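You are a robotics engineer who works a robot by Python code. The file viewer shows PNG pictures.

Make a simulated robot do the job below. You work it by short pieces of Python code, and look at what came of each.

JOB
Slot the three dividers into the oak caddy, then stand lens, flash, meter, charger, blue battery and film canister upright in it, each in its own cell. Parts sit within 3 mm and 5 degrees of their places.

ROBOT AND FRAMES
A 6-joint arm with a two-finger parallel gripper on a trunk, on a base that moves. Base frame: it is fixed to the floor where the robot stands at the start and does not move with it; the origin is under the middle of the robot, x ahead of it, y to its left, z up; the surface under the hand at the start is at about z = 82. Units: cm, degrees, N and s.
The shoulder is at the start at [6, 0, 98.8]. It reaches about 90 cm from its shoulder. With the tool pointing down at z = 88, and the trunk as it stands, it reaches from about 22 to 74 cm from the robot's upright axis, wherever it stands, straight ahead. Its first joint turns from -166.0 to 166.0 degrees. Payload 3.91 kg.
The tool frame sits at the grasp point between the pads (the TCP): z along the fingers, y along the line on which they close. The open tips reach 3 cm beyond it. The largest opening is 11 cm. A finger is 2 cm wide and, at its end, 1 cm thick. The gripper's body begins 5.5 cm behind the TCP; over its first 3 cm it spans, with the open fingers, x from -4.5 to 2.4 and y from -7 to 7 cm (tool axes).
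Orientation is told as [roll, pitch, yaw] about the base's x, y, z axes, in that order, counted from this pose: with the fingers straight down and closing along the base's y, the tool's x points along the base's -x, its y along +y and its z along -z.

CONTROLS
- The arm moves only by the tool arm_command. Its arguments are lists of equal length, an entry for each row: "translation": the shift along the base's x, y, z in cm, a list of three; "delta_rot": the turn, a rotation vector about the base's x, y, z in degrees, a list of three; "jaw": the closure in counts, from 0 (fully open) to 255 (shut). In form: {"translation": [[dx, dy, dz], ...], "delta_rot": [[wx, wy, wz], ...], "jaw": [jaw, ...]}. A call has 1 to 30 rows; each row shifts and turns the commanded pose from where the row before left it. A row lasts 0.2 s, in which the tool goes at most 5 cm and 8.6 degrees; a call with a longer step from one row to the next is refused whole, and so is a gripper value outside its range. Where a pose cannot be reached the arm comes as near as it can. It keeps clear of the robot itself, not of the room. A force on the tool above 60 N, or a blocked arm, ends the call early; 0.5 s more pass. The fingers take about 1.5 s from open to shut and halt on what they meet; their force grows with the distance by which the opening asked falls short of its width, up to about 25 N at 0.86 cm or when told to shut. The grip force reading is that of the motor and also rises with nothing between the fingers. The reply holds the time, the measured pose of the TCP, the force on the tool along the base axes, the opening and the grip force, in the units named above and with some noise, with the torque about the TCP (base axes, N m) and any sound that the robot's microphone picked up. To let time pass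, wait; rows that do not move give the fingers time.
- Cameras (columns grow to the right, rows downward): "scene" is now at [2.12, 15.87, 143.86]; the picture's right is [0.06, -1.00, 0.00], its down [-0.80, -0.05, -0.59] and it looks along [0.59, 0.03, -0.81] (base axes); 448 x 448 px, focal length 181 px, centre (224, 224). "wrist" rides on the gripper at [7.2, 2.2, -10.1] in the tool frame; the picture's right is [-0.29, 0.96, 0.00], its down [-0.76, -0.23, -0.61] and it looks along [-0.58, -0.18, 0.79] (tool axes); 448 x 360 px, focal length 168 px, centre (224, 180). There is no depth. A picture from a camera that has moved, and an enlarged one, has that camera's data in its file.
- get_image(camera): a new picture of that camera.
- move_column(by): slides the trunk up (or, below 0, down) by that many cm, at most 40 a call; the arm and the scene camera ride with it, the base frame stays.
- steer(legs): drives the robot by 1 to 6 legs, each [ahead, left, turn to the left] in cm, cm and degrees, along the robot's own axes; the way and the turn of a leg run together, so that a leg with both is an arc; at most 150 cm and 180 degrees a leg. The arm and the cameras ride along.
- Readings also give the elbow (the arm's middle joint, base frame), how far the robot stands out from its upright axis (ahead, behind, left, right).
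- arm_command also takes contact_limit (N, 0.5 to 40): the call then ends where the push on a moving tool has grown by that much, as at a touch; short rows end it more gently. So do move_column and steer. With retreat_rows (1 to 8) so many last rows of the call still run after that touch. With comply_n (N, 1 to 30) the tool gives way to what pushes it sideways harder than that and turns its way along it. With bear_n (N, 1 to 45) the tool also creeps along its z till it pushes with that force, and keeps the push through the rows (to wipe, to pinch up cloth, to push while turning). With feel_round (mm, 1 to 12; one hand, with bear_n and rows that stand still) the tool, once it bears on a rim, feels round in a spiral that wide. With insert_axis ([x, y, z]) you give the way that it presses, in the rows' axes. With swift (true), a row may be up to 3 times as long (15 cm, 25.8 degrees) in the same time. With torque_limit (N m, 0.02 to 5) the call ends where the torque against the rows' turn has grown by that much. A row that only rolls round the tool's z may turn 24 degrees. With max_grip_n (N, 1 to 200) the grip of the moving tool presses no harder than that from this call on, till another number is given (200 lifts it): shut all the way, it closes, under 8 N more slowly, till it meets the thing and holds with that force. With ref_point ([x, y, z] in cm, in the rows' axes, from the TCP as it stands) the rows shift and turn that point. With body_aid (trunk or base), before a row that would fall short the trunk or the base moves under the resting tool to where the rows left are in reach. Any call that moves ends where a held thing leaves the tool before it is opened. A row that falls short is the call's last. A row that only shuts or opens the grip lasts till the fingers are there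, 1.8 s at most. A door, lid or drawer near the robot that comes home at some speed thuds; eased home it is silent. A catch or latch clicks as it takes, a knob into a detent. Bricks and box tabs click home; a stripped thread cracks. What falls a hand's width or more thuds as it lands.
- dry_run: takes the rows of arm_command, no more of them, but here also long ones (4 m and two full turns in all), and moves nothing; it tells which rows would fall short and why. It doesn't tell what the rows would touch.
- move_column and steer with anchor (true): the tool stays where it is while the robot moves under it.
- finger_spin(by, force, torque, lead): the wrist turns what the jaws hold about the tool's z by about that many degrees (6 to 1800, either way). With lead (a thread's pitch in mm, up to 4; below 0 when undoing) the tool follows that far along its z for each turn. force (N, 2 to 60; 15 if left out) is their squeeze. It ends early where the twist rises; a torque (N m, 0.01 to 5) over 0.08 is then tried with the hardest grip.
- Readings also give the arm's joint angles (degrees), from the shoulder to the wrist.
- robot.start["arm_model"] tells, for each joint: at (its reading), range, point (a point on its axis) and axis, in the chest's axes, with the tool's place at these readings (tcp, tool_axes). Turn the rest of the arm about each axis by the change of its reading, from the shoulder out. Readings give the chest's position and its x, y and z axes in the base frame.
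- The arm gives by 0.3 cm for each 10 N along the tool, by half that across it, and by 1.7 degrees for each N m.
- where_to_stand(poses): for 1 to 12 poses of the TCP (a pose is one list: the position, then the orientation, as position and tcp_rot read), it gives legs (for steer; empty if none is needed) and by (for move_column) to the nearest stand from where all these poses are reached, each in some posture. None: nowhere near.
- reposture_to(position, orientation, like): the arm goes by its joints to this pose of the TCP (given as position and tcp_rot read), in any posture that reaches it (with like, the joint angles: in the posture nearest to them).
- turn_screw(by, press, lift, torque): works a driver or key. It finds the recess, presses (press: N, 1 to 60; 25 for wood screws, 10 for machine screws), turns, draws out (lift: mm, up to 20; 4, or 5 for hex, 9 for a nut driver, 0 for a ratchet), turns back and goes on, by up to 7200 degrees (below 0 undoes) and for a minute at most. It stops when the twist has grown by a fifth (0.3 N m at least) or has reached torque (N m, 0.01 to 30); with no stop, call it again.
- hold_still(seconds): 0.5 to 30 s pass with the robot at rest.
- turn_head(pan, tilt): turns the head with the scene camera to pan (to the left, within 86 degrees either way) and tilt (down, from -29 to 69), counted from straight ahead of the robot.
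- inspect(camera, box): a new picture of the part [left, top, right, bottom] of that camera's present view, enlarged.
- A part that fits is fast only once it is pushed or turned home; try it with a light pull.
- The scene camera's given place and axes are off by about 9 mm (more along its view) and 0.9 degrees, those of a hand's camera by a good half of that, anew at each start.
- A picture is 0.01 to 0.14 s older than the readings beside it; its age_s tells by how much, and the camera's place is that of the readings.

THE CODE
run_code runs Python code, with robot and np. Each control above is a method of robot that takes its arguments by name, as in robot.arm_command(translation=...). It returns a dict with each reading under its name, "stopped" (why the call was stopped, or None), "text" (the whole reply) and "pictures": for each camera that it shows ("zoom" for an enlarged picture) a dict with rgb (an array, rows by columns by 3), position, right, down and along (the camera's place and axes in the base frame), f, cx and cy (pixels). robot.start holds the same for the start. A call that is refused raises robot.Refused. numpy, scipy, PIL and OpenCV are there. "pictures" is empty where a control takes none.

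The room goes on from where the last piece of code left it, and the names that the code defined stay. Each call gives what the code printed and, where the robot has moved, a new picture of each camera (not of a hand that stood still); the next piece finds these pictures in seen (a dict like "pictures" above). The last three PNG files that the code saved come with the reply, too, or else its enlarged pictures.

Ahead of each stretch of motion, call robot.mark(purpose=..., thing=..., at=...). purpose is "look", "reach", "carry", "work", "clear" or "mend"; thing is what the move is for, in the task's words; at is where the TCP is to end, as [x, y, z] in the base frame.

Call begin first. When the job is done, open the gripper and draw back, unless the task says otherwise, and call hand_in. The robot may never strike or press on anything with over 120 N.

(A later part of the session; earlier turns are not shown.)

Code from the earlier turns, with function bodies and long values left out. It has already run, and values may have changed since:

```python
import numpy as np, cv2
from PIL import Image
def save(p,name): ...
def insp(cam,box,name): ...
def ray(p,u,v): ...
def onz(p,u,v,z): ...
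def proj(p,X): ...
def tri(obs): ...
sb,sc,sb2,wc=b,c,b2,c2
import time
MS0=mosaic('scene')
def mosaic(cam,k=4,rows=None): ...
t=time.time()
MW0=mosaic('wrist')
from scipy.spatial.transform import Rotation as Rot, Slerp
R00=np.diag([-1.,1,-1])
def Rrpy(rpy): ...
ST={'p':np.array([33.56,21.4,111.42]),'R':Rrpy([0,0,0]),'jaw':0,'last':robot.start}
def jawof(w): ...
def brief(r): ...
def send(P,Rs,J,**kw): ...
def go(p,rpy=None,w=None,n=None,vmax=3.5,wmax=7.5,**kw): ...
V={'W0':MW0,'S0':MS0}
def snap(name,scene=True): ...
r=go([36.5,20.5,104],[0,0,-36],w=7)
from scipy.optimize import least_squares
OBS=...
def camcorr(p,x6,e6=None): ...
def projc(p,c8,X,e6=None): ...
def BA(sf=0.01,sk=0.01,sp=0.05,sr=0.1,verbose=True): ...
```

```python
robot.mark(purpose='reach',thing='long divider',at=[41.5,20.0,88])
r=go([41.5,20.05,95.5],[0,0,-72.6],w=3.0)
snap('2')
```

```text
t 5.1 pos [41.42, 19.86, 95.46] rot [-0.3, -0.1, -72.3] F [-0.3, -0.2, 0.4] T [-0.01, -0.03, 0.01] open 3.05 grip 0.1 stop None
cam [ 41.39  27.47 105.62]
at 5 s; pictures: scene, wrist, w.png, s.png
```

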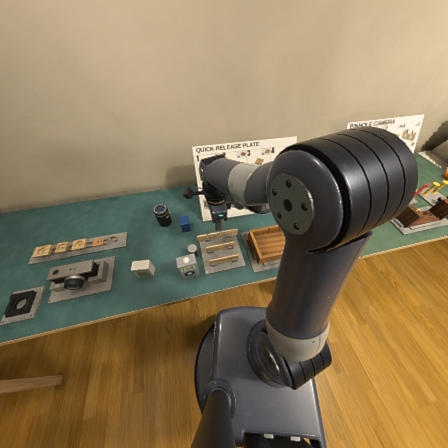

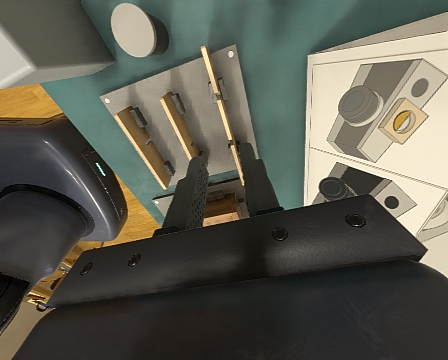

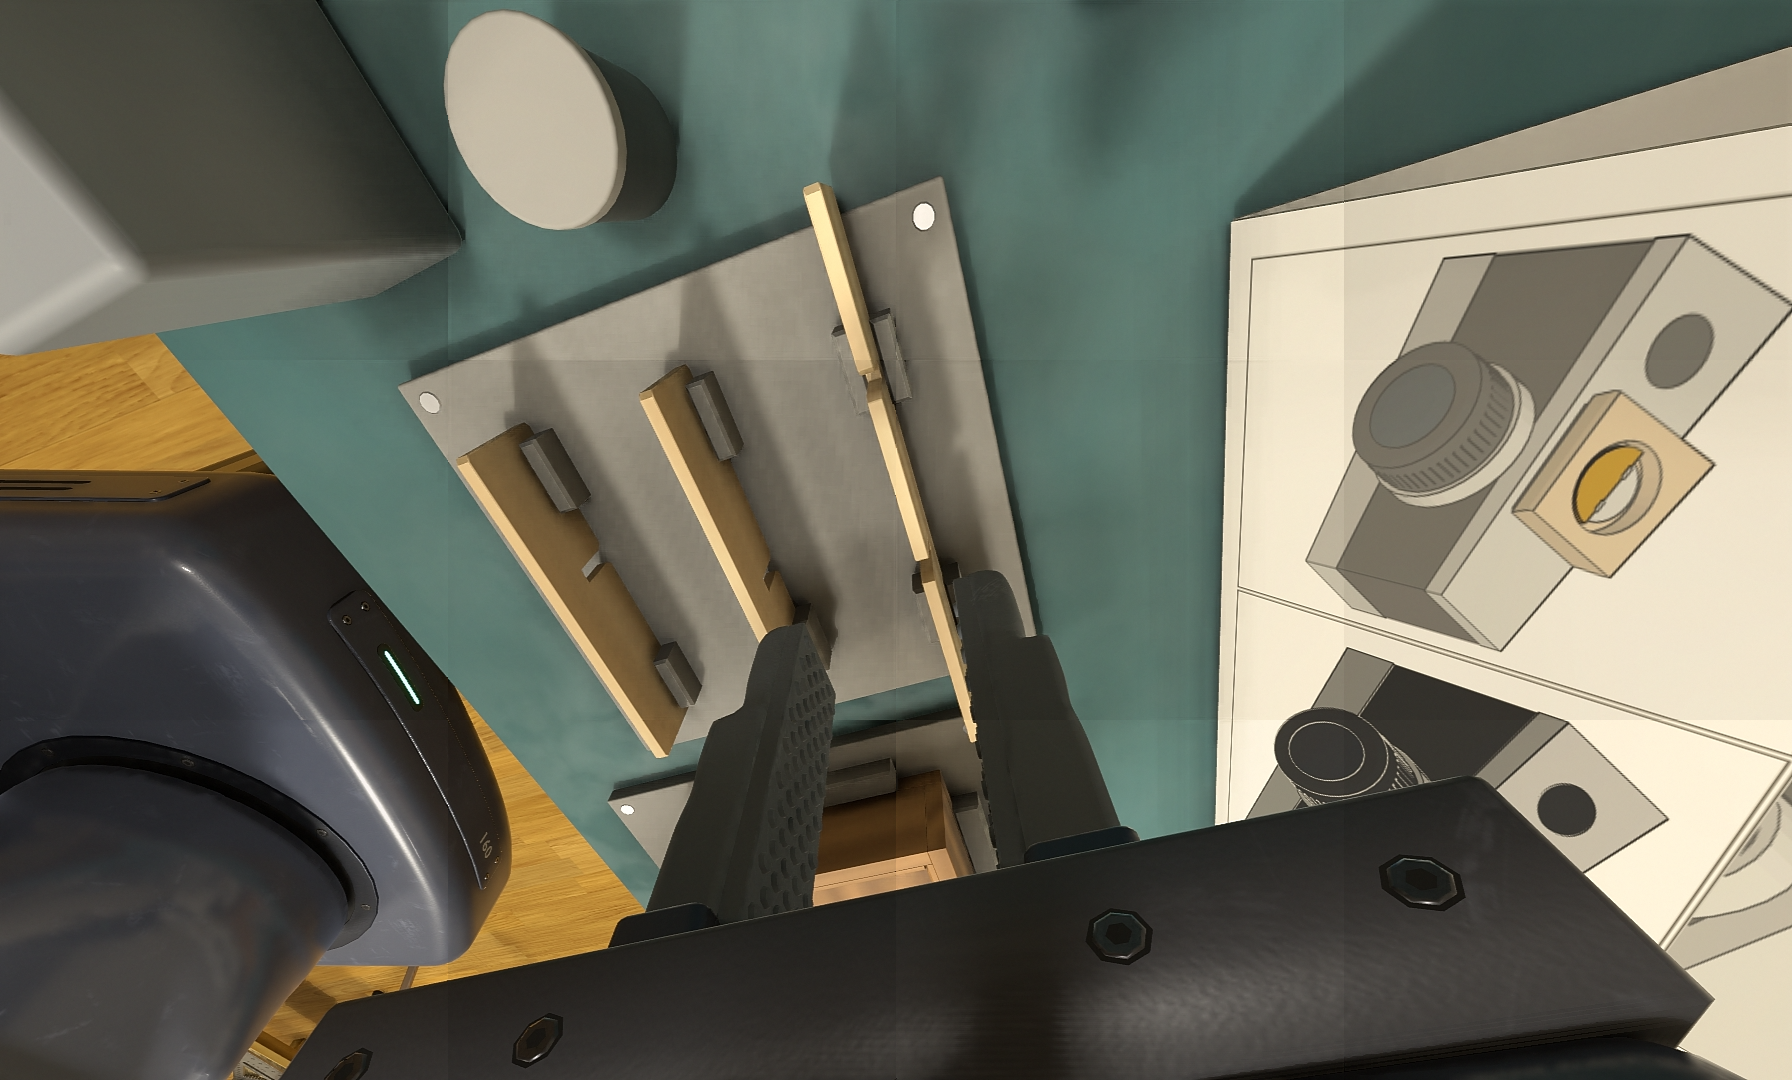

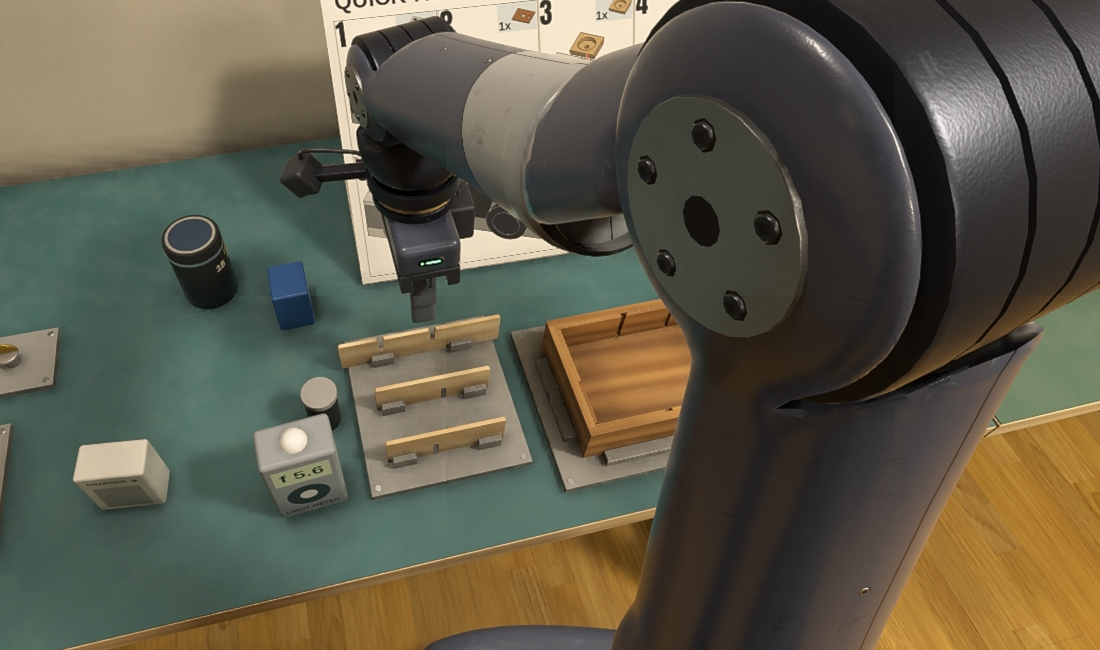

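```python
OBS['W2']={'rNL':(429.5,402.5),'rFL':(923.5,216.5),'cNL':(627.5,809.5),'tFL':(946,848),'card':(1231,221),'dL':(815.5,191),'aL':(463,461),'aR':(662,756),'bL':(646,396),'dR':(975,741),'in1':(1252,259.5),'dot':(1679,350.5),'dot2':(1566.5,809.5)}
OBS['W1'].update({'in1':(1222,522),'dot':(1352,683.5)});OBS['W0'].update({'in1':(1045.5,647),'dot':(1063.5,785.5),'dot2':(910,872.5)})
def crops(items,half=20,k=8,cols=6,name='a.png'):
    T=[]
    for v,lab,(u,w),*ex in items:
        M=np.array([[k,0,half*k-(u-.5)*k-.5],[0,k,half*k-(w-.5)*k-.5]],float)
        im=cv2.warpAffine(V[v]['rgb'],M,(2*half*k,2*half*k),flags=cv2.INTER_CUBIC)
        cv2.drawMarker(im,(half*k,half*k),(255,0,0),cv2.MARKER_CROSS,9,1)
        for t in range(-half,half+1,5):
            cv2.line(im,((half+t)*k,0),((half+t)*k,5),(0,255,255));cv2.line(im,(0,(half+t)*k),(5,(half+t)*k),(0,255,255))
        cv2.putText(im,v+' '+lab,(8,20),0,.5,(255,0,255),1);T.append(im)
    while len(T)%cols:T.append(T[0]*0)
    Image.fromarray(np.vstack([np.hstack(T[i:i+cols]) for i in range(0,len(T),cols)])).save(name)
def blob(v,u,w,rad=16):
    g=V[v]['rgb'].astype(float).mean(2);x0,y0=int(u)-rad,int(w)-rad;c=g[y0:y0+2*rad+1,x0:x0+2*rad+1]
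    c=cv2.resize(c,None,fx=8,fy=8,interpolation=cv2.INTER_CUBIC);m=c.shape[0]//2
    th=(c[m-8:m+8,m-8:m+8].mean()+np.median(np.r_[c[0],c[-1],c[:,0],c[:,-1]]))/2
    n,l,st,ce=cv2.connectedComponentsWithStats((c>th).astype(np.uint8));q=ce[l[m,m]]
    return (x0+(q[0]+.5)/8,y0+(q[1]+.5)/8)
for v,k in [('W0','rNL'),('W0','rNR'),('W0','cNL'),('W0','cNR'),('W1','rNL'),('W1','rNR'),('W1','rFL'),('W1','cNL'),('W2','rNL'),('W2','rFL'),('W2','cNL')]:
    q=blob(v,*OBS[v][k]);print(v,k,OBS[v][k],np.array(q));OBS[v][k]=q
crops([(v,k,o) for v in ['S0','W0'] for k,o in OBS[v].items()],half=15,k=7,cols=8)
crops([(v,k,o) for v in ['W1','W2'] for k,o in OBS[v].items()],half=15,k=7,cols=8,name='b.png')
cw,cs,E,X=BA(sf=0.003,sk=0.001)
```

```text
W0 rNL (872.5, 242) [872.4  242.05]
W0 rNR (664.5, 420.5) [664.29 420.71]
W0 cNL (571, 405.5) [570.39 406.04]
W0 cNR (347, 613.5) [347.19 613.94]
W1 rNL (726.5, 218) [726.38 218.43]
W1 rNR (671.5, 551) [671.83 551.77]
W1 rFL (1102.5, 377) [1102.63  377.33]
W1 cNL (595, 593) [594.81 593.48]
W2 rNL (429.5, 402.5) [429.7  403.12]
W2 rFL (923.5, 216.5) [923.89 216.66]
W2 cNL (627.5, 809.5) [627.29 809.95]
cost 68.68479376993068 81
cw [ 0.01  -0.049  0.439  0.423  0.02   0.482  0.     0.   ] [0.11  0.214 0.275 0.161 0.201 0.259 0.003 0.001]
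cs [ 0.465 -0.452 -1.186  1.128  0.214 -0.901 -0.001 -0.   ] [0.287 0.35  0.409 0.286 0.253 0.267 0.003 0.001]
{'W0': array([-0.02, -0.02, -0.02, -0.05,  0.04, -0.06]), 'W1': array([ 0.06,  0.03,  0.04,  0.09, -0.09, -0.  ]), 'W2': array([-0.04, -0.01, -0.02, -0.01,  0.04,  0.03])}
aL [29.84 21.8  86.76] [0.1  0.11 0.35]
aR [33.07 11.47 86.77] [0.09 0.1  0.36]
bL [35.05 23.41 86.7 ] [0.09 0.1  0.36]
bR [38.35 13.02 86.61] [0.11 0.12 0.4 ]
cFL [44.64  9.9  83.16] [0.13 0.11 0.36]
cNL [29.19  5.12 83.16] [0.11 0.12 0.36]
cNR [ 35.58 -15.3   83.16] [0.2  0.23 0.36]
card [50.25 27.01 83.09] [0.18 0.14 0.45]
dL [39.61 27.52 86.61] [0.11 0.12 0.36]
dR [44.27 12.28 86.81] [0.11 0.11 0.37]
dot [56.32 25.16 90.77] [0.35 0.15 0.46]
dot2 [59.6  14.41 92.25] [0.25 0.18 0.37]
in1 [50.77 26.21 83.77] [0.19 0.14 0.46]
pFR [41.27 57.98 83.16] [0.25 0.3  0.36]
pNR [35.95 56.26 83.16] [0.23 0.28 0.36]
rFL [42.11 27.04 83.16] [0.11 0.12 0.36]
rFR [46.13 14.07 83.16] [0.13 0.11 0.36]
rNL [27.25 22.4  83.16] [0.11 0.11 0.36]
rNR [31.29  9.43 83.16] [0.1  0.11 0.36]
tFL [43.42  7.71 87.71] [0.12 0.12 0.36]
tNL [31.46  3.92 87.64] [0.11 0.14 0.37]
tNR [ 36.78 -12.98  87.7 ] [0.2  0.25 0.4 ]
at 5 s; pictures: a.png, b.png
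```

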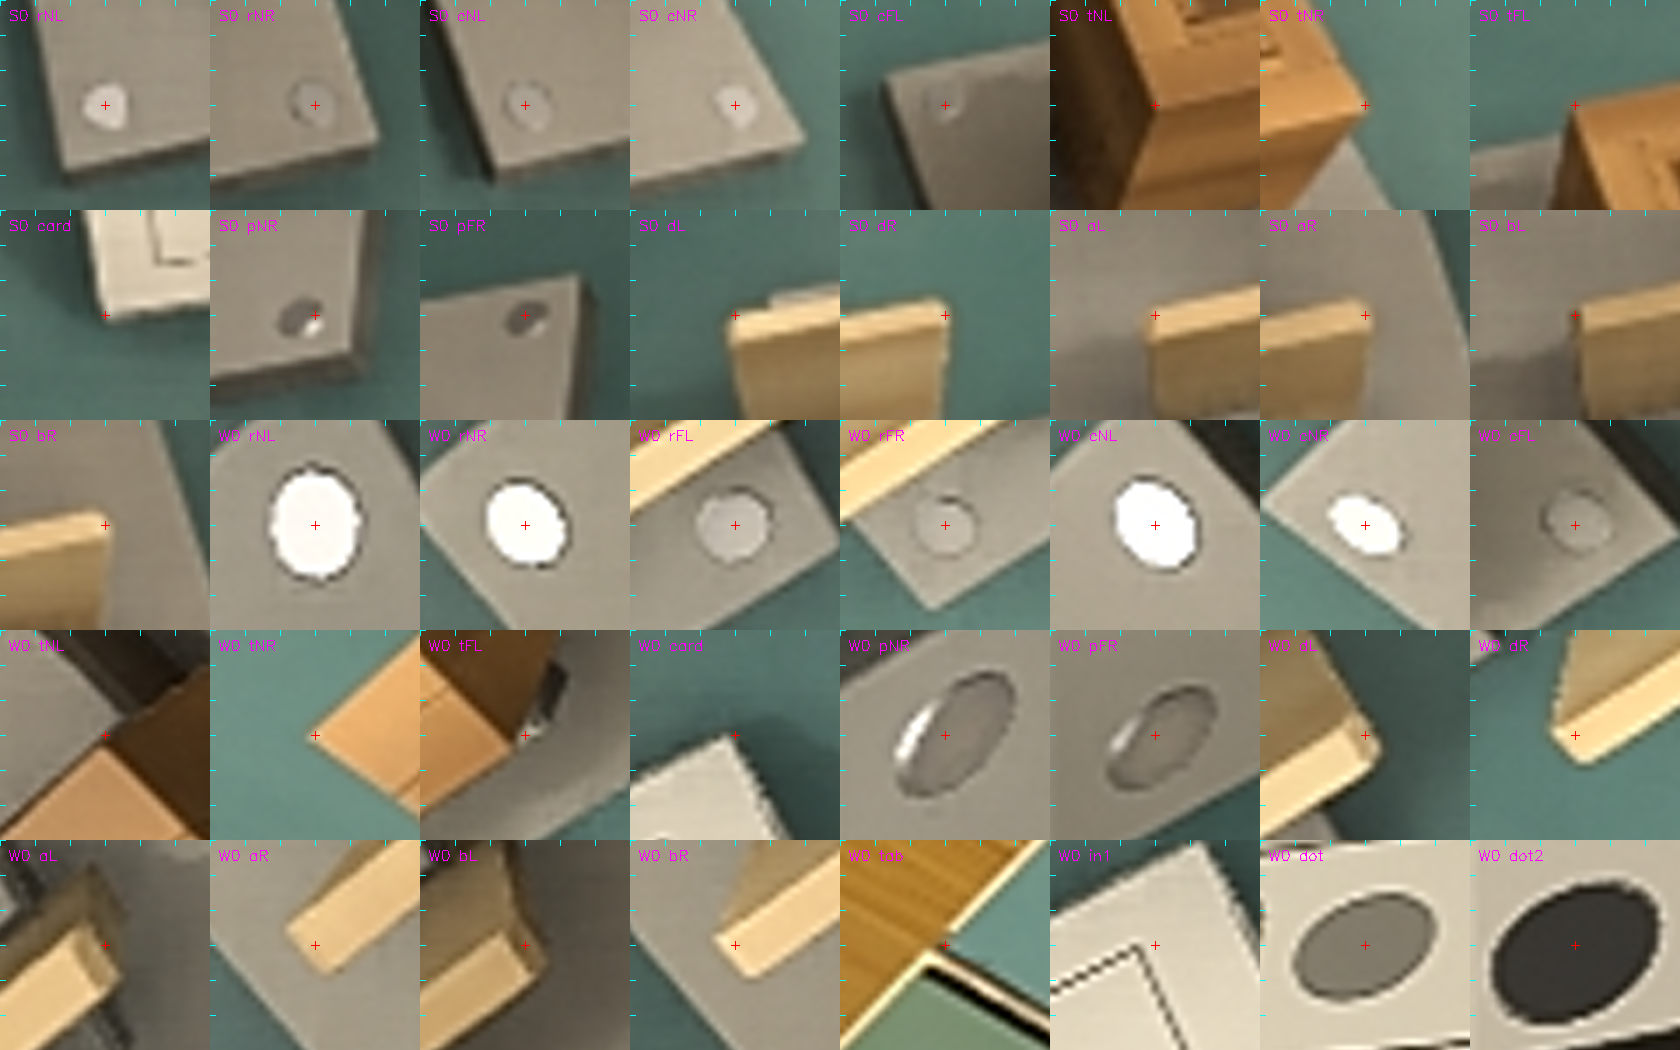

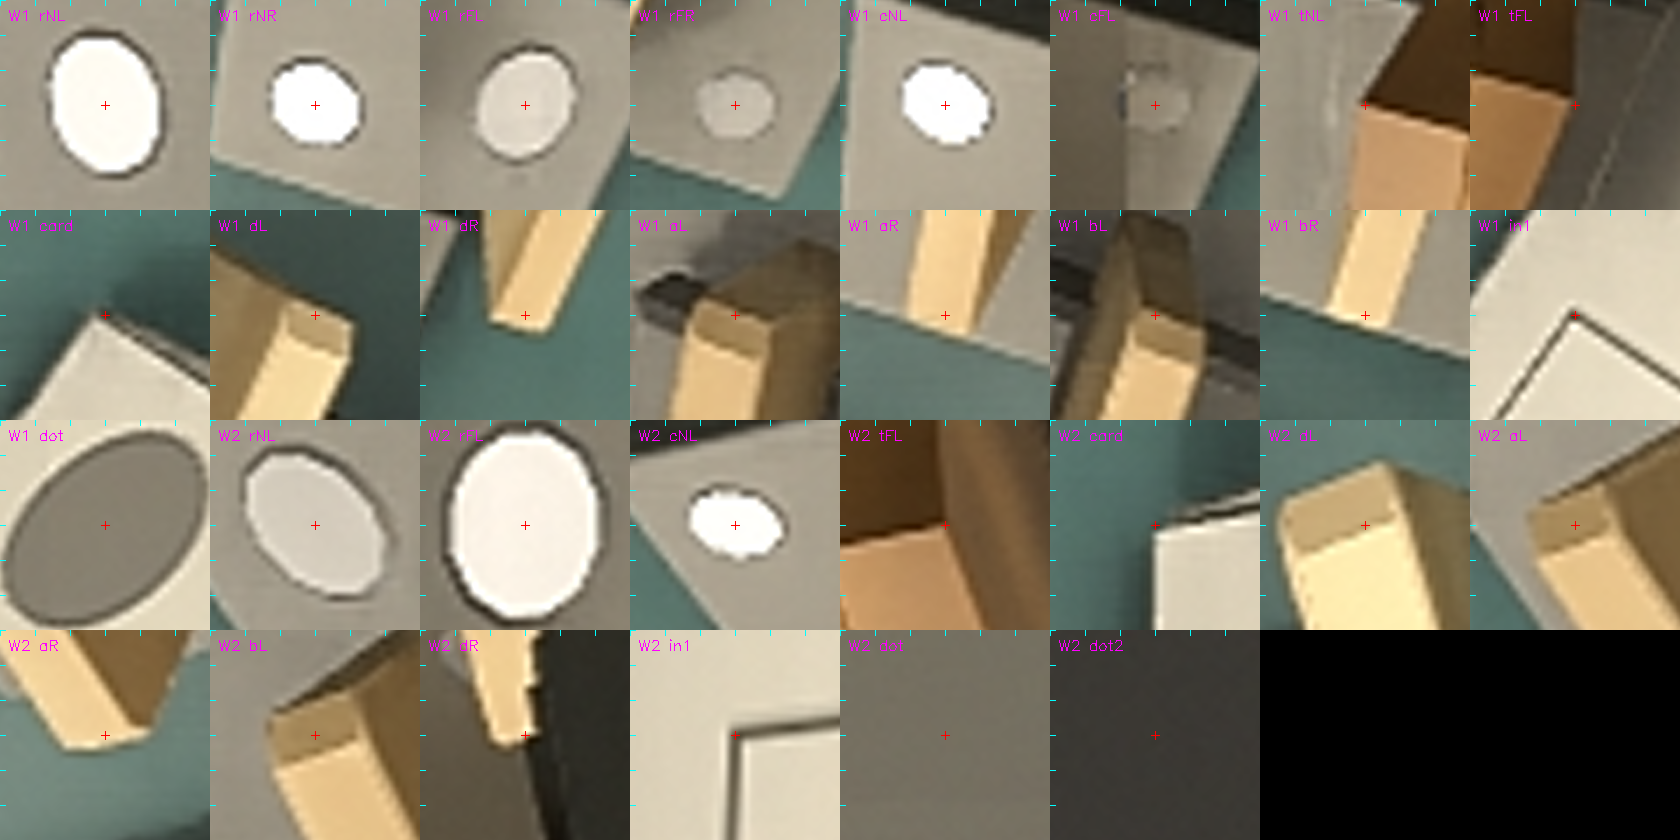

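```python
def adj(v,k,du,dv): OBS[v][k]=(OBS[v][k][0]+du,OBS[v][k][1]+dv)
adj('W0','tNL',-.3,1.8);adj('W0','tNR',-1.3,0);adj('W0','tFL',-1.7,1.7);adj('W0','card',-.8,-.2);adj('W0','in1',-2.5,0);adj('W0','dot',0,.3);adj('W0','dot2',0,1.1);adj('W0','cFL',.4,-.4)
adj('W0','dL',-.5,0);adj('W0','dR',-1,1.7);adj('W0','aL',-1,1.8);adj('W0','aR',-1.4,1);adj('W0','bL',-.8,1);adj('W0','bR',-.3,1.8)
adj('W1','tNL',-.5,-.3);adj('W1','tFL',-.4,-.7);adj('W1','card',-1.2,0);adj('W1','dL',.3,2.2);adj('W1','dR',-1,1.8);adj('W1','aL',-.6,2.7);adj('W1','aR',-1.3,1.8);adj('W1','bL',1.8,2.8);adj('W1','bR',-1.2,1.2);adj('W1','cFL',0,-.8)
adj('W2','card',0,.9);adj('W2','dL',-3.2,-2.2);adj('W2','aL',-.8,-.8);adj('W2','aR',0,1.2);adj('W2','dR',-1,1);adj('W2','bL',0,-.5)
adj('S0','dL',-.3,1.7);adj('S0','aL',-.3,1.2);adj('S0','bL',.8,.3);adj('S0','tFL',-.5,.5);adj('S0','tNL',0,.6)
FO={'W0':{'tl':(635,671),'tr':(1157,523),'sl':(527,767),'sr':(1305,568),'bl':(677,737)},'W1':{'tl':(718,648),'tr':(1051,552),'sl':(617,748),'sr':(1172,603),'bl':(754,716)},'W2':{'tl':(806,622),'tr':(953,582),'sl':(713,722),'sr':(1046,636),'bl':(835,693)}}
crops([(v,k,o) for v in FO for k,o in FO[v].items()],half=30,k=5,cols=5)
im=np.asarray(Image.open('a.png')).astype(float);Image.fromarray((255*(im/255)**.55).astype(np.uint8)).save('a.png')
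for v in ['W0','W1','W2']:
    p=V[v];rd=p['read'];Rt=Rrpy(rd['tcp_rot']).as_matrix()@R00
    np.set_printoptions(precision=4)
    print(Rt.T@(p['position']-np.array(rd['position'])),Rt.T@p['right'],Rt.T@p['down'],Rt.T@p['along'])
np.set_printoptions(precision=2)
```

```text
[  7.2261   2.2526 -10.23  ] [-0.2909  0.9567 -0.0001] [-0.7592 -0.2308 -0.6085] [-0.5822 -0.1769  0.7935]
[  7.3114   2.1019 -10.0274] [-0.2904  0.957   0.0017] [-0.7597 -0.2294 -0.6085] [-0.5819 -0.178   0.7936]
[  7.2411   2.2318 -10.1845] [-0.292   0.9564 -0.0005] [-0.758  -0.2318 -0.6097] [-0.5832 -0.1776  0.7926]
at 5 s; pictures: a.png
```

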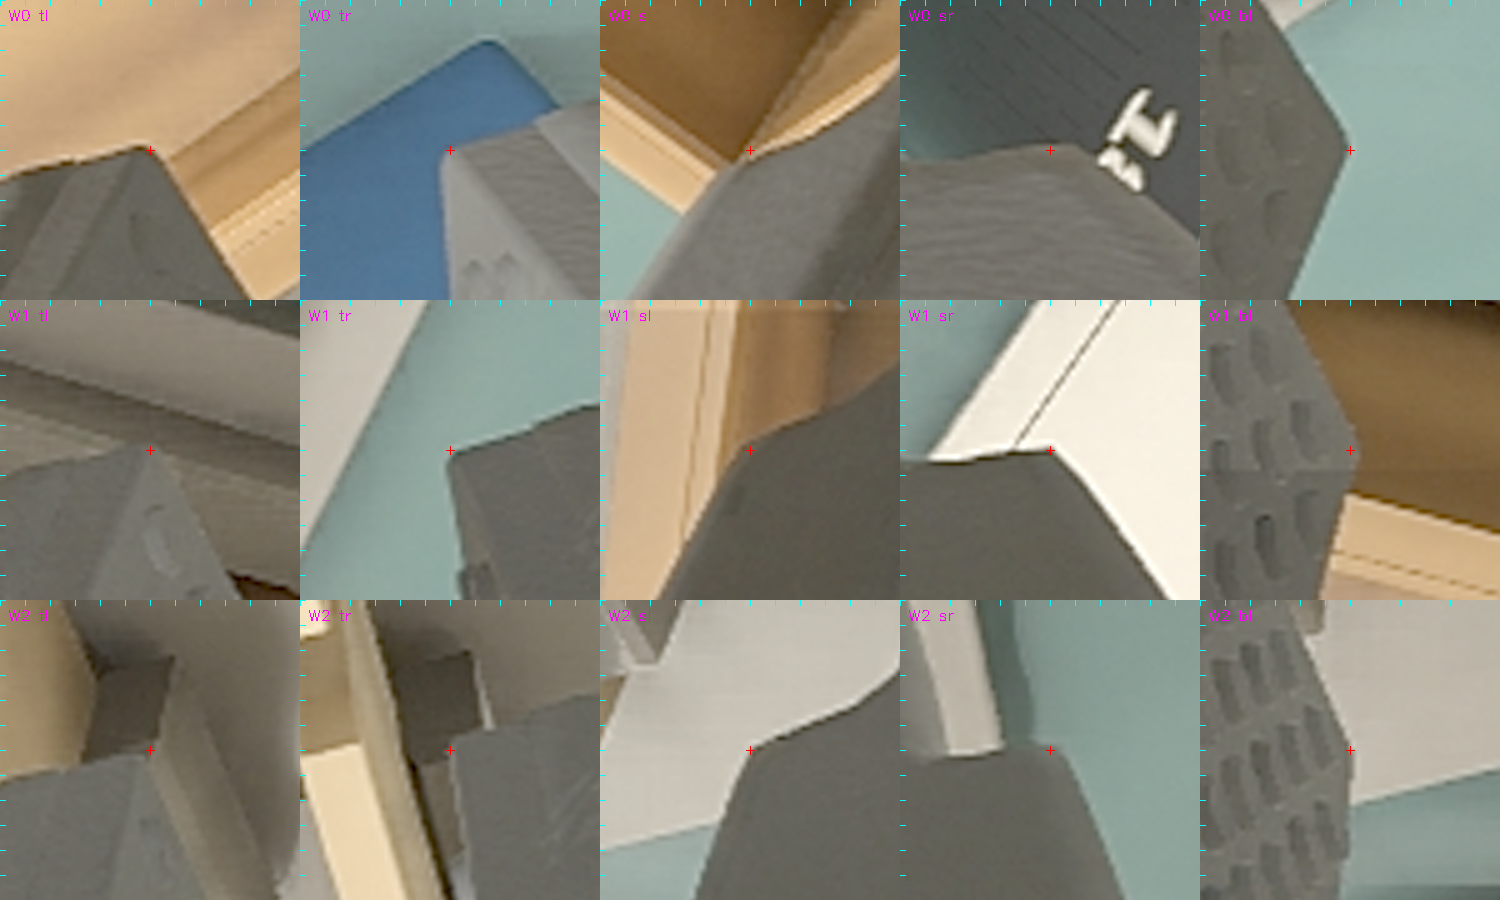

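```python
AM=robot.start['arm_model']
def FK(rd):
    q=np.array(rd['joint angles'])-np.array(AM['at']);p=np.array(AM['tcp'],float);R=np.array(AM['tool_axes'],float).T
    for i in range(6,-1,-1):
        ax=np.array(AM['axis'][i],float)
        if not ax.any():continue
        Q=Rot.from_rotvec(ax/np.linalg.norm(ax)*q[i],degrees=True).as_matrix();c=np.array(AM['point'][i]);p=c+Q@(p-c);R=Q@R
    C=np.array(rd['chest axes']).T
    return np.array(rd['chest position'])+C@p,C@R
def rpyof(Rt): return Rot.from_matrix(Rt@R00).as_euler('xyz',degrees=True)
CT=np.array([7.24,2.2,-10.14]);CR=np.array([[-0.2911,0.9567,0],[-0.759,-0.2309,-0.6089],[-0.5825,-0.1773,0.7933]]).T;u_,_,v_=np.linalg.svd(CR);CR=u_@v_
def toolfromcam(p):
    Rm=np.stack([p['right'],p['down'],p['along']],1);Rt=Rot.from_matrix(Rm@CR.T).as_matrix();return np.array(p['position'])-Rt@CT,Rt
def posecmp(v):
    p=V[v];rd=p['read'];a,A=FK(rd);b,B=toolfromcam(p)
    print(v,'read',rd['position'],rd['tcp_rot'],'FK',a,rpyof(A),'cam',b,rpyof(B),'cmd',p.get('cmd',[0])[0])
for v in ['W0','W1','W2']:posecmp(v)
print(seen['wrist']['position'],ST['last']['pictures'].keys(),[ST['last']['pictures'][k]['position'] for k in ST['last']['pictures']],robot.get_image(camera='wrist')['pictures']['wrist']['position'],V['S2']['position'],V['S1']['position'])
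print(V['W2']['P'][:,3:6].std(0))
```

```text
W0 read [33.56, 21.4, 111.32] [0.0, 0.0, 0.1] FK [ 33.57  21.41 111.46] [0.   0.01 0.  ] cam [ 33.57  21.46 111.41] [0.01 0.02 0.11] cmd 0
W1 read [36.49, 20.32, 103.96] [-0.2, 0.0, -35.8] FK [ 36.44  20.36 104.07] [ -0.22  -0.01 -35.77] cam [ 36.36  20.28 103.84] [ -0.28   0.05 -35.76] cmd [ 36.5  20.5 104. ]
W2 read [41.42, 19.86, 95.46] [-0.3, -0.1, -72.3] FK [41.47 19.92 95.63] [ -0.21  -0.04 -72.3 ] cam [41.45 19.86 95.51] [ -0.29  -0.17 -72.35] cmd [41.5  20.05 95.5 ]
[ 41.39  27.47 105.62] dict_keys([]) [] [ 41.39  27.47 105.62] [  2.16  15.88 143.86] [  2.12  15.87 143.87]
[0. 0. 0.]
at 5 s; pictures: none, as the robot has not moved
```

```python
FKB=np.array([-0.02,-0.01,-0.12])
def bestpose(rd,p=None):
    a,A=FK(rd);ps=[a+FKB,np.array(rd['position'])];Rs=[A,Rrpy(rd['tcp_rot']).as_matrix()@R00];w=[1.5,1]
    if p is not None: b,B=toolfromcam(p);ps.append(b);Rs.append(B);w.append(1)
    return np.average(ps,0,weights=w),Rot.from_matrix(Rs).mean().as_matrix()
def fixview(v):
    p=V[v]
    if 'raw' not in p:p['raw']={k:p[k] for k in ['position','right','down','along']}
    t,Rt=bestpose(p['read'],p['raw']);p['tcp']=t;p['Rt']=Rt;p['position']=t+Rt@CT;p['right'],p['down'],p['along']=(Rt@CR).T
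for v in ['W0','W1','W2']:fixview(v)
TC={'position':CT,'right':CR[:,0],'down':CR[:,1],'along':CR[:,2],'f':671.3,'cx':896.,'cy':720.}
FING=[('t',-1,11.0,(634.3,669.6)),('t',1,11.0,(1155.3,523.5)),('t',-1,6.99,(717.5,646.5)),('t',1,6.99,(1050.2,553)),('t',-1,3.02,(805.5,622.3)),('t',1,3.02,(952.8,580)),
('s',-1,11.0,(524,769)),('s',1,11.0,(1310,566.5)),('s',-1,6.99,(615.5,747)),('s',1,6.99,(1172.5,602.5)),('s',-1,3.02,(712.8,722)),('s',1,3.02,(1048.5,635.5)),
('b',-1,11.0,(677,736.5)),('b',-1,6.99,(756.2,715.5)),('b',-1,3.02,(836,693.5))]
def BA(sf=0.002,sk=0.0005,sp=0.04,sr=0.05,verbose=True,show=None):
    names=sorted({k for v in OBS.values() for k in v if sum(k in w for w in OBS.values())>1})
    wv=[v for v in OBS if v[0]=='W']
    X0=np.array([tri([(V[v],*OBS[v][k]) for v in OBS if k in OBS[v]])[0] for k in names])
    def un(x): return x[:8],x[8:16],dict(zip('tsb',x[16:25].reshape(3,3))),dict(zip(wv,x[25:25+6*len(wv)].reshape(-1,6))),dict(zip(names,x[25+6*len(wv):].reshape(-1,3)))
    def res(x):
        cw,cs,F,E,X=un(x);r=[]
        for v,o in OBS.items():
            ks=[k for k in o if k in X]
            sg=np.array([[0.4 if (k[0] in 'rc' and len(k)==3) else (2 if len(k)==2 or k[:3]=='dot' else .8)] for k in ks])
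            r.append(((projc(V[v],cw if v[0]=='W' else cs,[X[k] for k in ks],E.get(v))-np.array([o[k] for k in ks]))/sg).ravel())
        r.append((projc(TC,cw,[[F[k][0],s*(w/2+F[k][1]),F[k][2]] for k,s,w,_ in FING])-np.array([f[3] for f in FING])).ravel()/0.8)
        r+= [cw/np.array([.3,.3,.4,.35,.35,.35,sf,sk]),cs/np.array([.5,.5,.8,.6,.6,.6,sf,sk])]
        r+=[e/np.array([sp]*3+[sr]*3) for e in E.values()]
        r.append([(F['t'][0]+F['b'][0])/0.1,(F['t'][2]-F['b'][2])/0.03,(F['t'][1]-F['b'][1])/0.02,(F['t'][2]-3)/0.3])
        zs=np.array([X[k][2] for k in X if k[0] in 'rcp' and len(k)==3]);r.append((zs-zs.mean())/0.02)
        return np.concatenate(r)
    s=least_squares(res,np.r_[np.zeros(16),[1,0,3,1,1.5,0,-1,0,3],np.zeros(6*len(wv)),X0.ravel()],x_scale='jac',loss='soft_l1',f_scale=2)
    cw,cs,F,E,X=un(s.x);sd=np.sqrt(np.diag(np.linalg.inv(s.jac.T@s.jac)));sw,ss,_,_,SX=un(sd)
    if verbose:
        np.set_printoptions(precision=3);print('cost',2*s.cost,len(s.fun)-len(s.x));print('cw',cw,sw);print('cs',cs,ss);np.set_printoptions(precision=2)
        print(E);print(F)
        for k in X:
            if show is None or k in show: print(k,X[k],SX[k])
    return cw,cs,E,X
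cw,cs,E,X=BA()
```

```text
cost 59.72902431553186 106
cw [ 0.095 -0.172  0.632  0.329  0.041  0.257  0.     0.   ] [0.034 0.151 0.198 0.107 0.106 0.058 0.002 0.   ]
cs [ 0.601 -0.814 -0.914  0.866  0.112 -1.006 -0.    -0.   ] [0.213 0.342 0.298 0.266 0.183 0.088 0.002 0.   ]
{'W0': array([-0.02, -0.02, -0.  , -0.  ,  0.01, -0.05]), 'W1': array([ 0.03,  0.04, -0.01,  0.03, -0.03,  0.02]), 'W2': array([-0.01, -0.01,  0.01, -0.  ,  0.  ,  0.02])}
{'t': array([0.98, 0.08, 2.9 ]), 's': array([0.96, 1.5 , 0.03]), 'b': array([-0.96,  0.08,  2.89])}
aL [29.97 21.75 86.64] [0.07 0.06 0.28]
aR [33.21 11.41 86.66] [0.06 0.1  0.29]
bL [35.19 23.38 86.61] [0.06 0.06 0.29]
bR [38.45 13.04 86.64] [0.13 0.16 0.44]
cFL [44.74  9.98 83.02] [0.06 0.07 0.27]
cNL [29.35  5.12 83.04] [0.06 0.08 0.27]
cNR [ 35.79 -15.25  83.03] [0.07 0.15 0.27]
card [50.32 27.   82.85] [0.12 0.06 0.34]
dL [39.64 27.51 86.59] [0.06 0.06 0.31]
dR [44.37 12.29 86.73] [0.09 0.13 0.32]
dot [56.07 25.24 90.87] [0.54 0.09 0.58]
dot2 [59.74 14.45 92.02] [0.33 0.22 0.35]
in1 [50.9  26.21 83.44] [0.13 0.06 0.36]
pFR [41.23 57.86 83.03] [0.08 0.18 0.27]
pNR [35.93 56.14 83.03] [0.08 0.16 0.27]
rFL [42.17 27.03 83.02] [0.05 0.05 0.27]
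rFR [46.22 14.12 83.03] [0.06 0.06 0.27]
rNL [27.36 22.35 83.03] [0.06 0.04 0.27]
rNR [31.44  9.43 83.02] [0.05 0.06 0.27]
tFL [43.57  7.7  87.52] [0.06 0.09 0.27]
tNL [31.63  3.94 87.54] [0.06 0.1  0.28]
tNR [ 36.93 -12.89  87.67] [0.09 0.19 0.29]
at 5 s; pictures: none, as the robot has not moved
```

```python
V['Sb']=sb;V['Sc']=sc;V['Sb2']=sb2
for v in ['S1','S2']:
    for k in ['position','right','down','along']:V[v][k]=V['S0'][k]
def ang(a,b): d=X[b]-X[a];return np.degrees(np.arctan2(d[1],d[0])),np.linalg.norm(d)
print([np.array(ang(*k)) for k in [('rNL','rFL'),('rNR','rFR'),('cNL','cFL'),('cNL','cNR'),('tNL','tFL'),('tNL','tNR'),('dL','dR'),('aL','aR'),('bL','bR')]])
TH=17.5;eu=np.array([np.sin(np.radians(TH)),-np.cos(np.radians(TH)),0]);ev=np.array([np.cos(np.radians(TH)),np.sin(np.radians(TH)),0]);ez=np.array([0,0,1.])
O=(X['cFL']+X['cNR'])/2;O[2]=0;print(O,(X['tFL']+X['tNR'])/2)
def L(u,v,z): return O+u*eu+v*ev+z*ez
def toL(p): p=np.array(p)-O;return np.stack([p@eu,p@ev,p@ez],-1)
def pj(v,P): return projc(V[v],cw if v[0]=='W' else cs,P,E.get(v))
def rect(v,org,a,b,ar,br,s=50,gam=1):
    A,B=np.meshgrid(ar[0]+(np.arange(round((ar[1]-ar[0])*s))+.5)/s,br[1]-(np.arange(round((br[1]-br[0])*s))+.5)/s)
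    q=pj(v,org+A[...,None]*a+B[...,None]*b).astype(np.float32)-.5
    im=cv2.remap(np.asarray(V[v]['rgb']).astype(np.uint8),q[...,0],q[...,1],cv2.INTER_CUBIC)
    if gam!=1: im=(255*(im/255.)**gam).astype(np.uint8)
    for t in range(int(np.ceil(ar[0])),int(np.floor(ar[1]))+1):
        x=int((t-ar[0])*s);cv2.line(im,(x,0),(x,8),(0,255,255));cv2.putText(im,str(t),(x+2,18),0,.4,(0,255,255))
        for w in range(int(np.ceil(br[0])),int(np.floor(br[1]))+1):
            y=int((br[1]-w)*s);cv2.circle(im,(x,y),1,(0,255,255),-1)
    for w in range(int(np.ceil(br[0])),int(np.floor(br[1]))+1):
        y=int((br[1]-w)*s);cv2.putText(im,str(w),(2,y-2),0,.4,(0,255,255))
    return im
def top(v,z,ur,vr,s=50,**k): return rect(v,L(0,0,z),eu,ev,ur,vr,s,**k)
def put(im,n='a.png'): Image.fromarray(im).save(n)
for k in X: print(k,toL(X[k]))
put(np.vstack([np.hstack([top(v,87.53,(-10,10),(-7,7),45) for v in vs]) for vs in [('Sb','S1'),('W0','W1')]]))
put(np.vstack([np.hstack([rect(v,L(0,toL(X[k])[1]+(.2 if v=='W2' else -.2),0),eu,ez,(-30,-11),(82,88),45) for v in ['Sc',w]]) for k,w in [('dL','W0'),('bL','W2'),('aL','W2')]]),'b.png')
```

```text
[array([17.52, 15.53]), array([17.62, 15.52]), array([17.52, 16.13]), array([-72.47,  21.36]), array([17.46, 12.52]), array([-72.52,  17.64]), array([-72.73,  15.94]), array([-72.59,  10.83]), array([-72.5 ,  10.84])]
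[40.26 -2.64  0.  ] [40.25 -2.6  87.59]
aL [-26.35  -2.49  86.64]
aR [-15.52  -2.5   86.66]
bL [-26.34   2.98  86.61]
bR [-15.5    2.98  86.64]
cFL [-10.69   8.06  83.02]
cNL [-10.68  -8.07  83.04]
cNR [10.69 -8.06 83.03]
card [-25.24  18.51  82.85]
dL [-28.94   8.47  86.59]
dR [-13.     8.41  86.73]
dot [-21.84  23.46  90.87]
dot2 [-10.44  23.71  92.02]
in1 [-24.32  18.82  83.44]
pFR [-57.41  19.11  83.03]
pNR [-57.36  13.54  83.03]
rFL [-27.72  10.74  83.02]
rFR [-14.19  10.73  83.03]
rNL [-27.71  -4.79  83.03]
rNR [-14.16  -4.79  83.02]
tFL [-8.86  6.26 87.52]
tNL [-8.87 -6.26 87.54]
tNR [ 8.77 -6.26 87.67]
at 5 s; pictures: a.png, b.png
```

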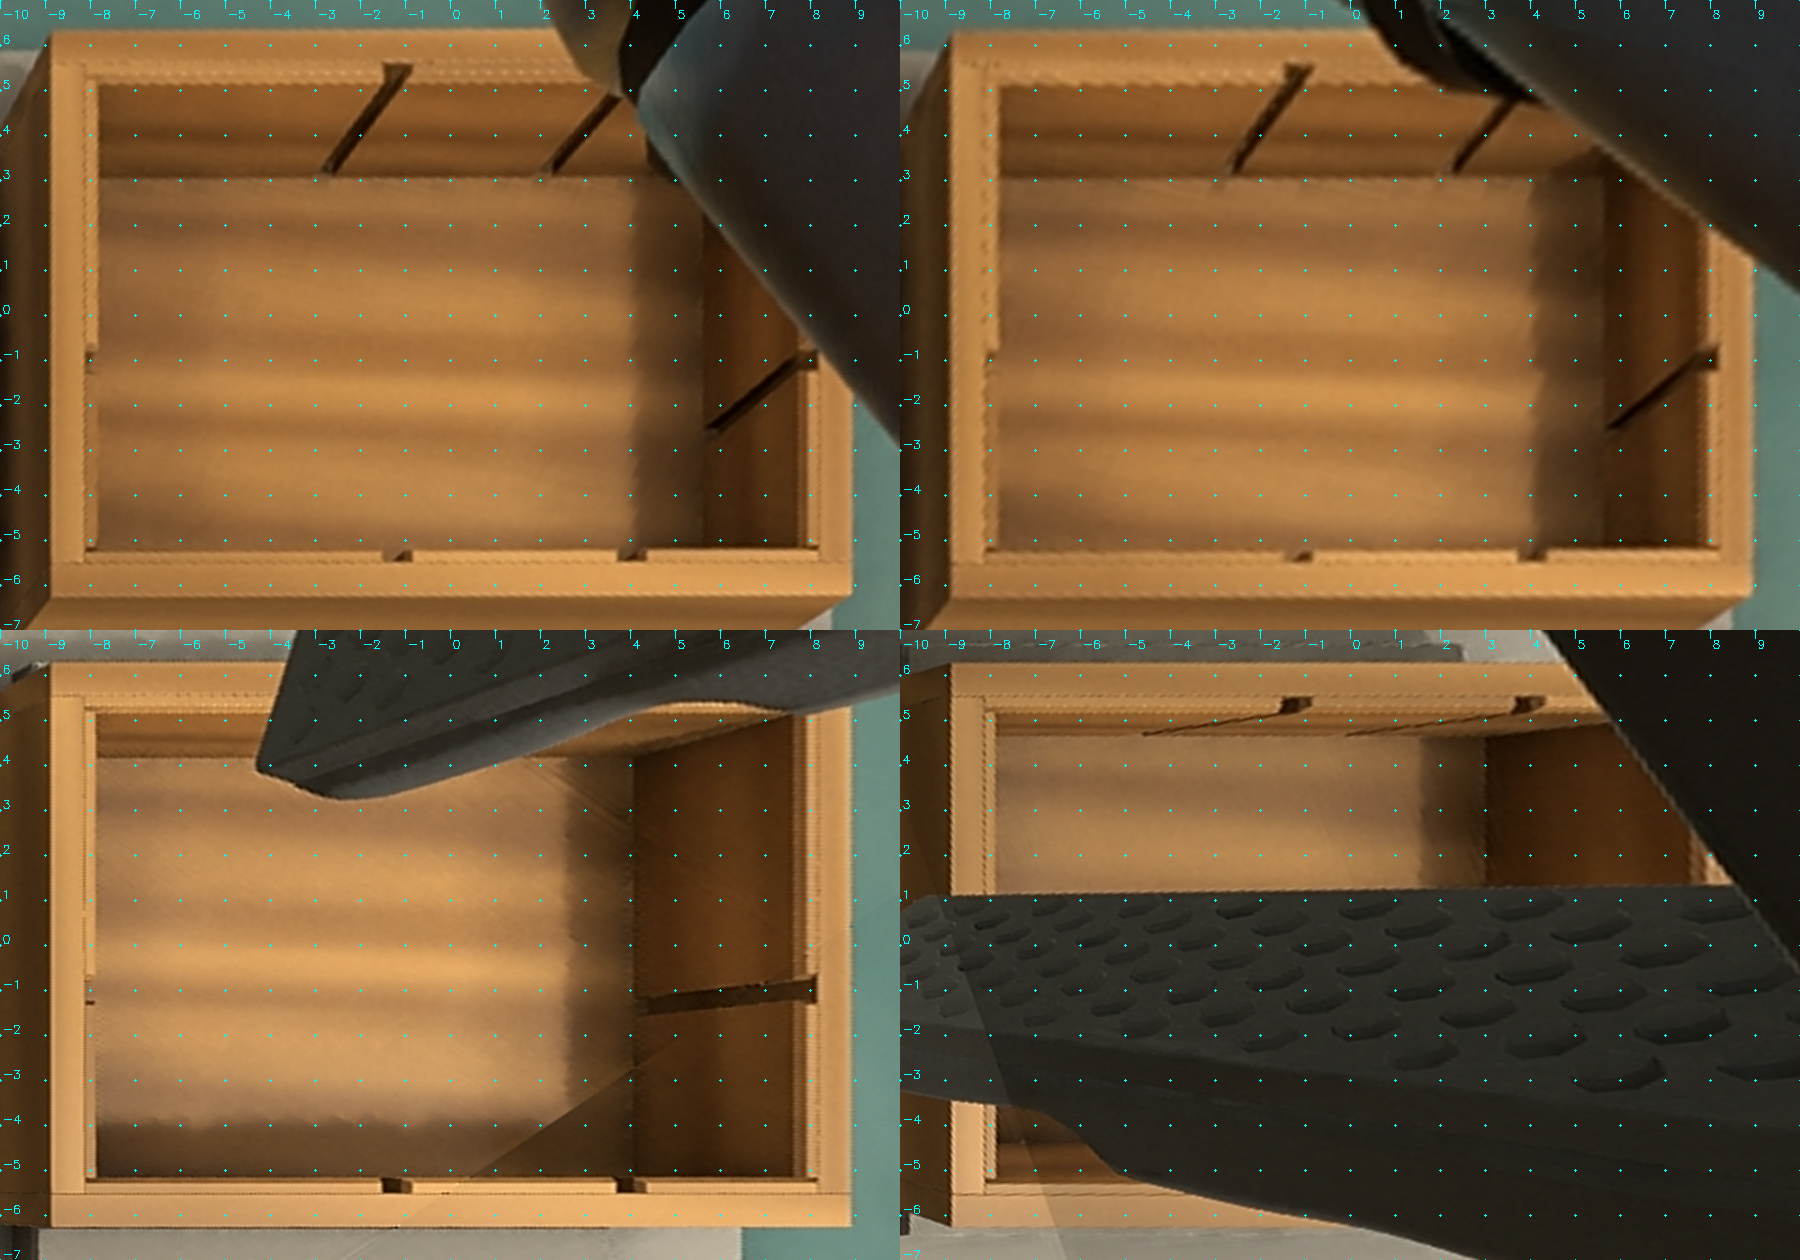

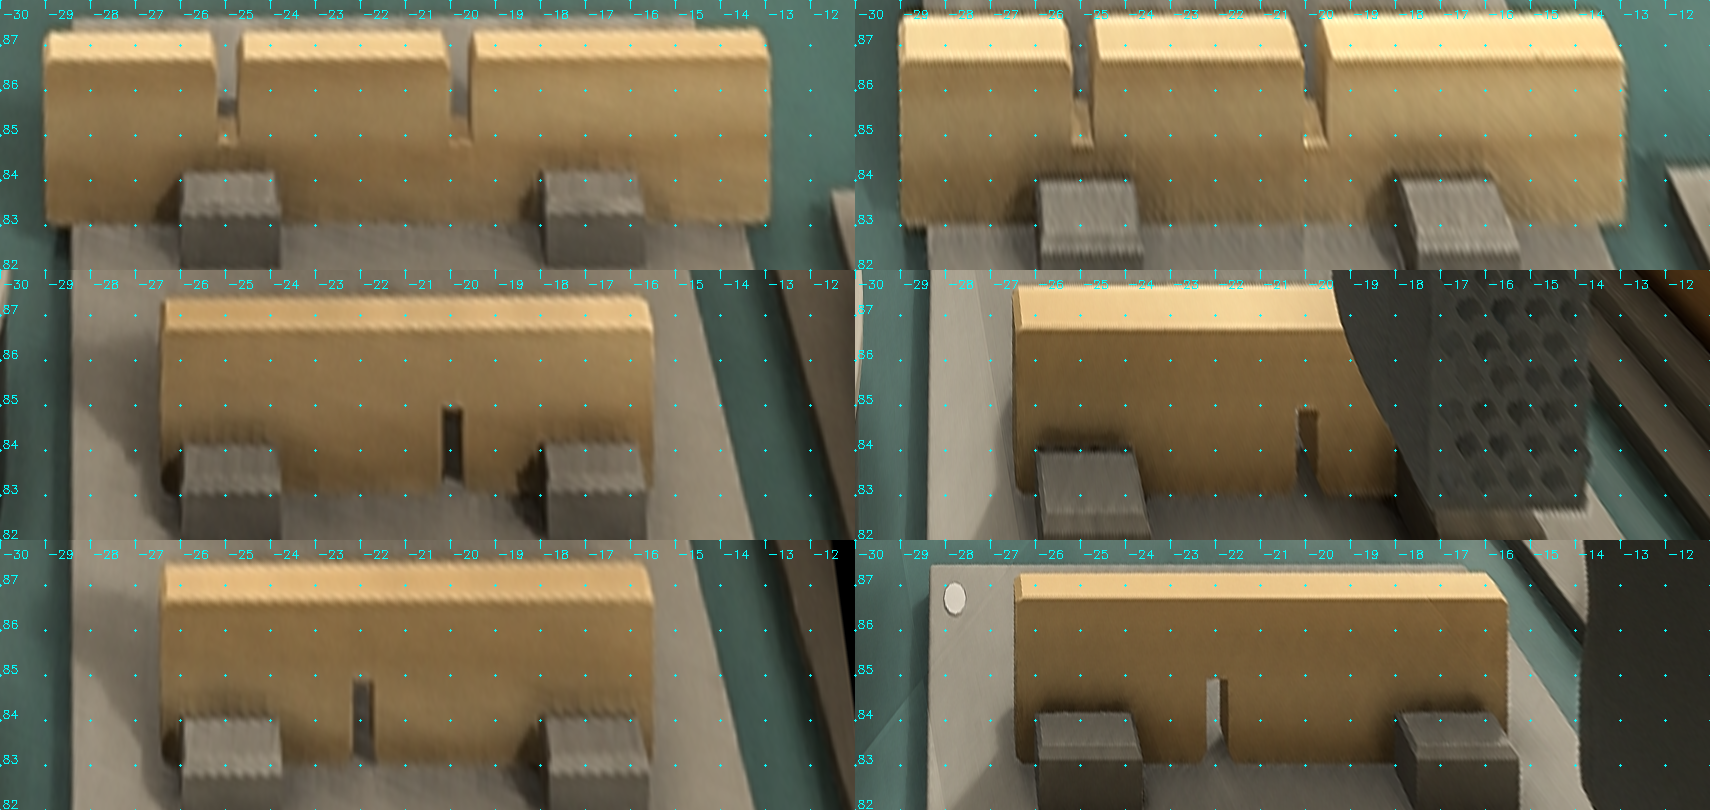

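```python
def offs(v=None):
    t,Rt=(V[v]['tcp'],V[v]['Rt']) if v else bestpose(ST['last'])
    dp=t-ST['p'];dR=Rot.from_matrix(Rt@R00)*ST['R'].inv()
    return dp,dR
OFF={'p':np.zeros(3),'R':Rot.identity()}
def setoff(v=None):
    OFF['p'],OFF['R']=offs(v);print('off',OFF['p'],OFF['R'].as_rotvec(degrees=True))
def goL(u,v,z,yaw,**k):
    r=go(L(u,v,z)-OFF['p'],(OFF['R'].inv()*Rrpy([0,0,yaw])).as_euler('xyz',degrees=True),**k);where();return r
def where():
    t,Rt=bestpose(ST['last']);print('  at L',toL(t),rpyof(Rt),'q',ST['last']['joint angles'])
def grip(w=0,**k):
    r=send([ST['p'].copy()],[ST['R']],[jawof(w)],**k);return r
setoff('W2')
robot.mark(purpose='reach',thing='long divider',at=L(-20.95,8.45,87.4).tolist())
r=goL(-20.95,8.45,87.4,-72.5,w=2.2,n=7)
snap('3',scene=False);fixview('W3');posecmp('W3')
```

```text
off [-0.06 -0.17 -0.  ] [-0.18  0.22  0.28]
t 7.1 pos [42.07, 20.01, 87.5] rot [0.0, 0.2, -72.9] F [-0.6, 0.5, 0.4] T [0.01, 0.01, 0.0] open 2.15 grip 0.0 stop None
  at L [-21.04   8.52  87.44] [  0.02   0.19 -72.86] q [-28.8, 31.9, 0.0, 96.6, 0.2, 51.4, 101.5]
cam [42.03 27.42 97.55]
W3 read [42.07, 20.01, 87.5] [0.0, 0.2, -72.9] FK [42.08 19.99 87.52] [  0.04   0.18 -72.82] cam [42.07 19.96 87.42] [  0.03   0.2  -72.83] cmd [42.08 20.05 87.4 ]
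at 7 s; pictures: scene, wrist, w.png
```

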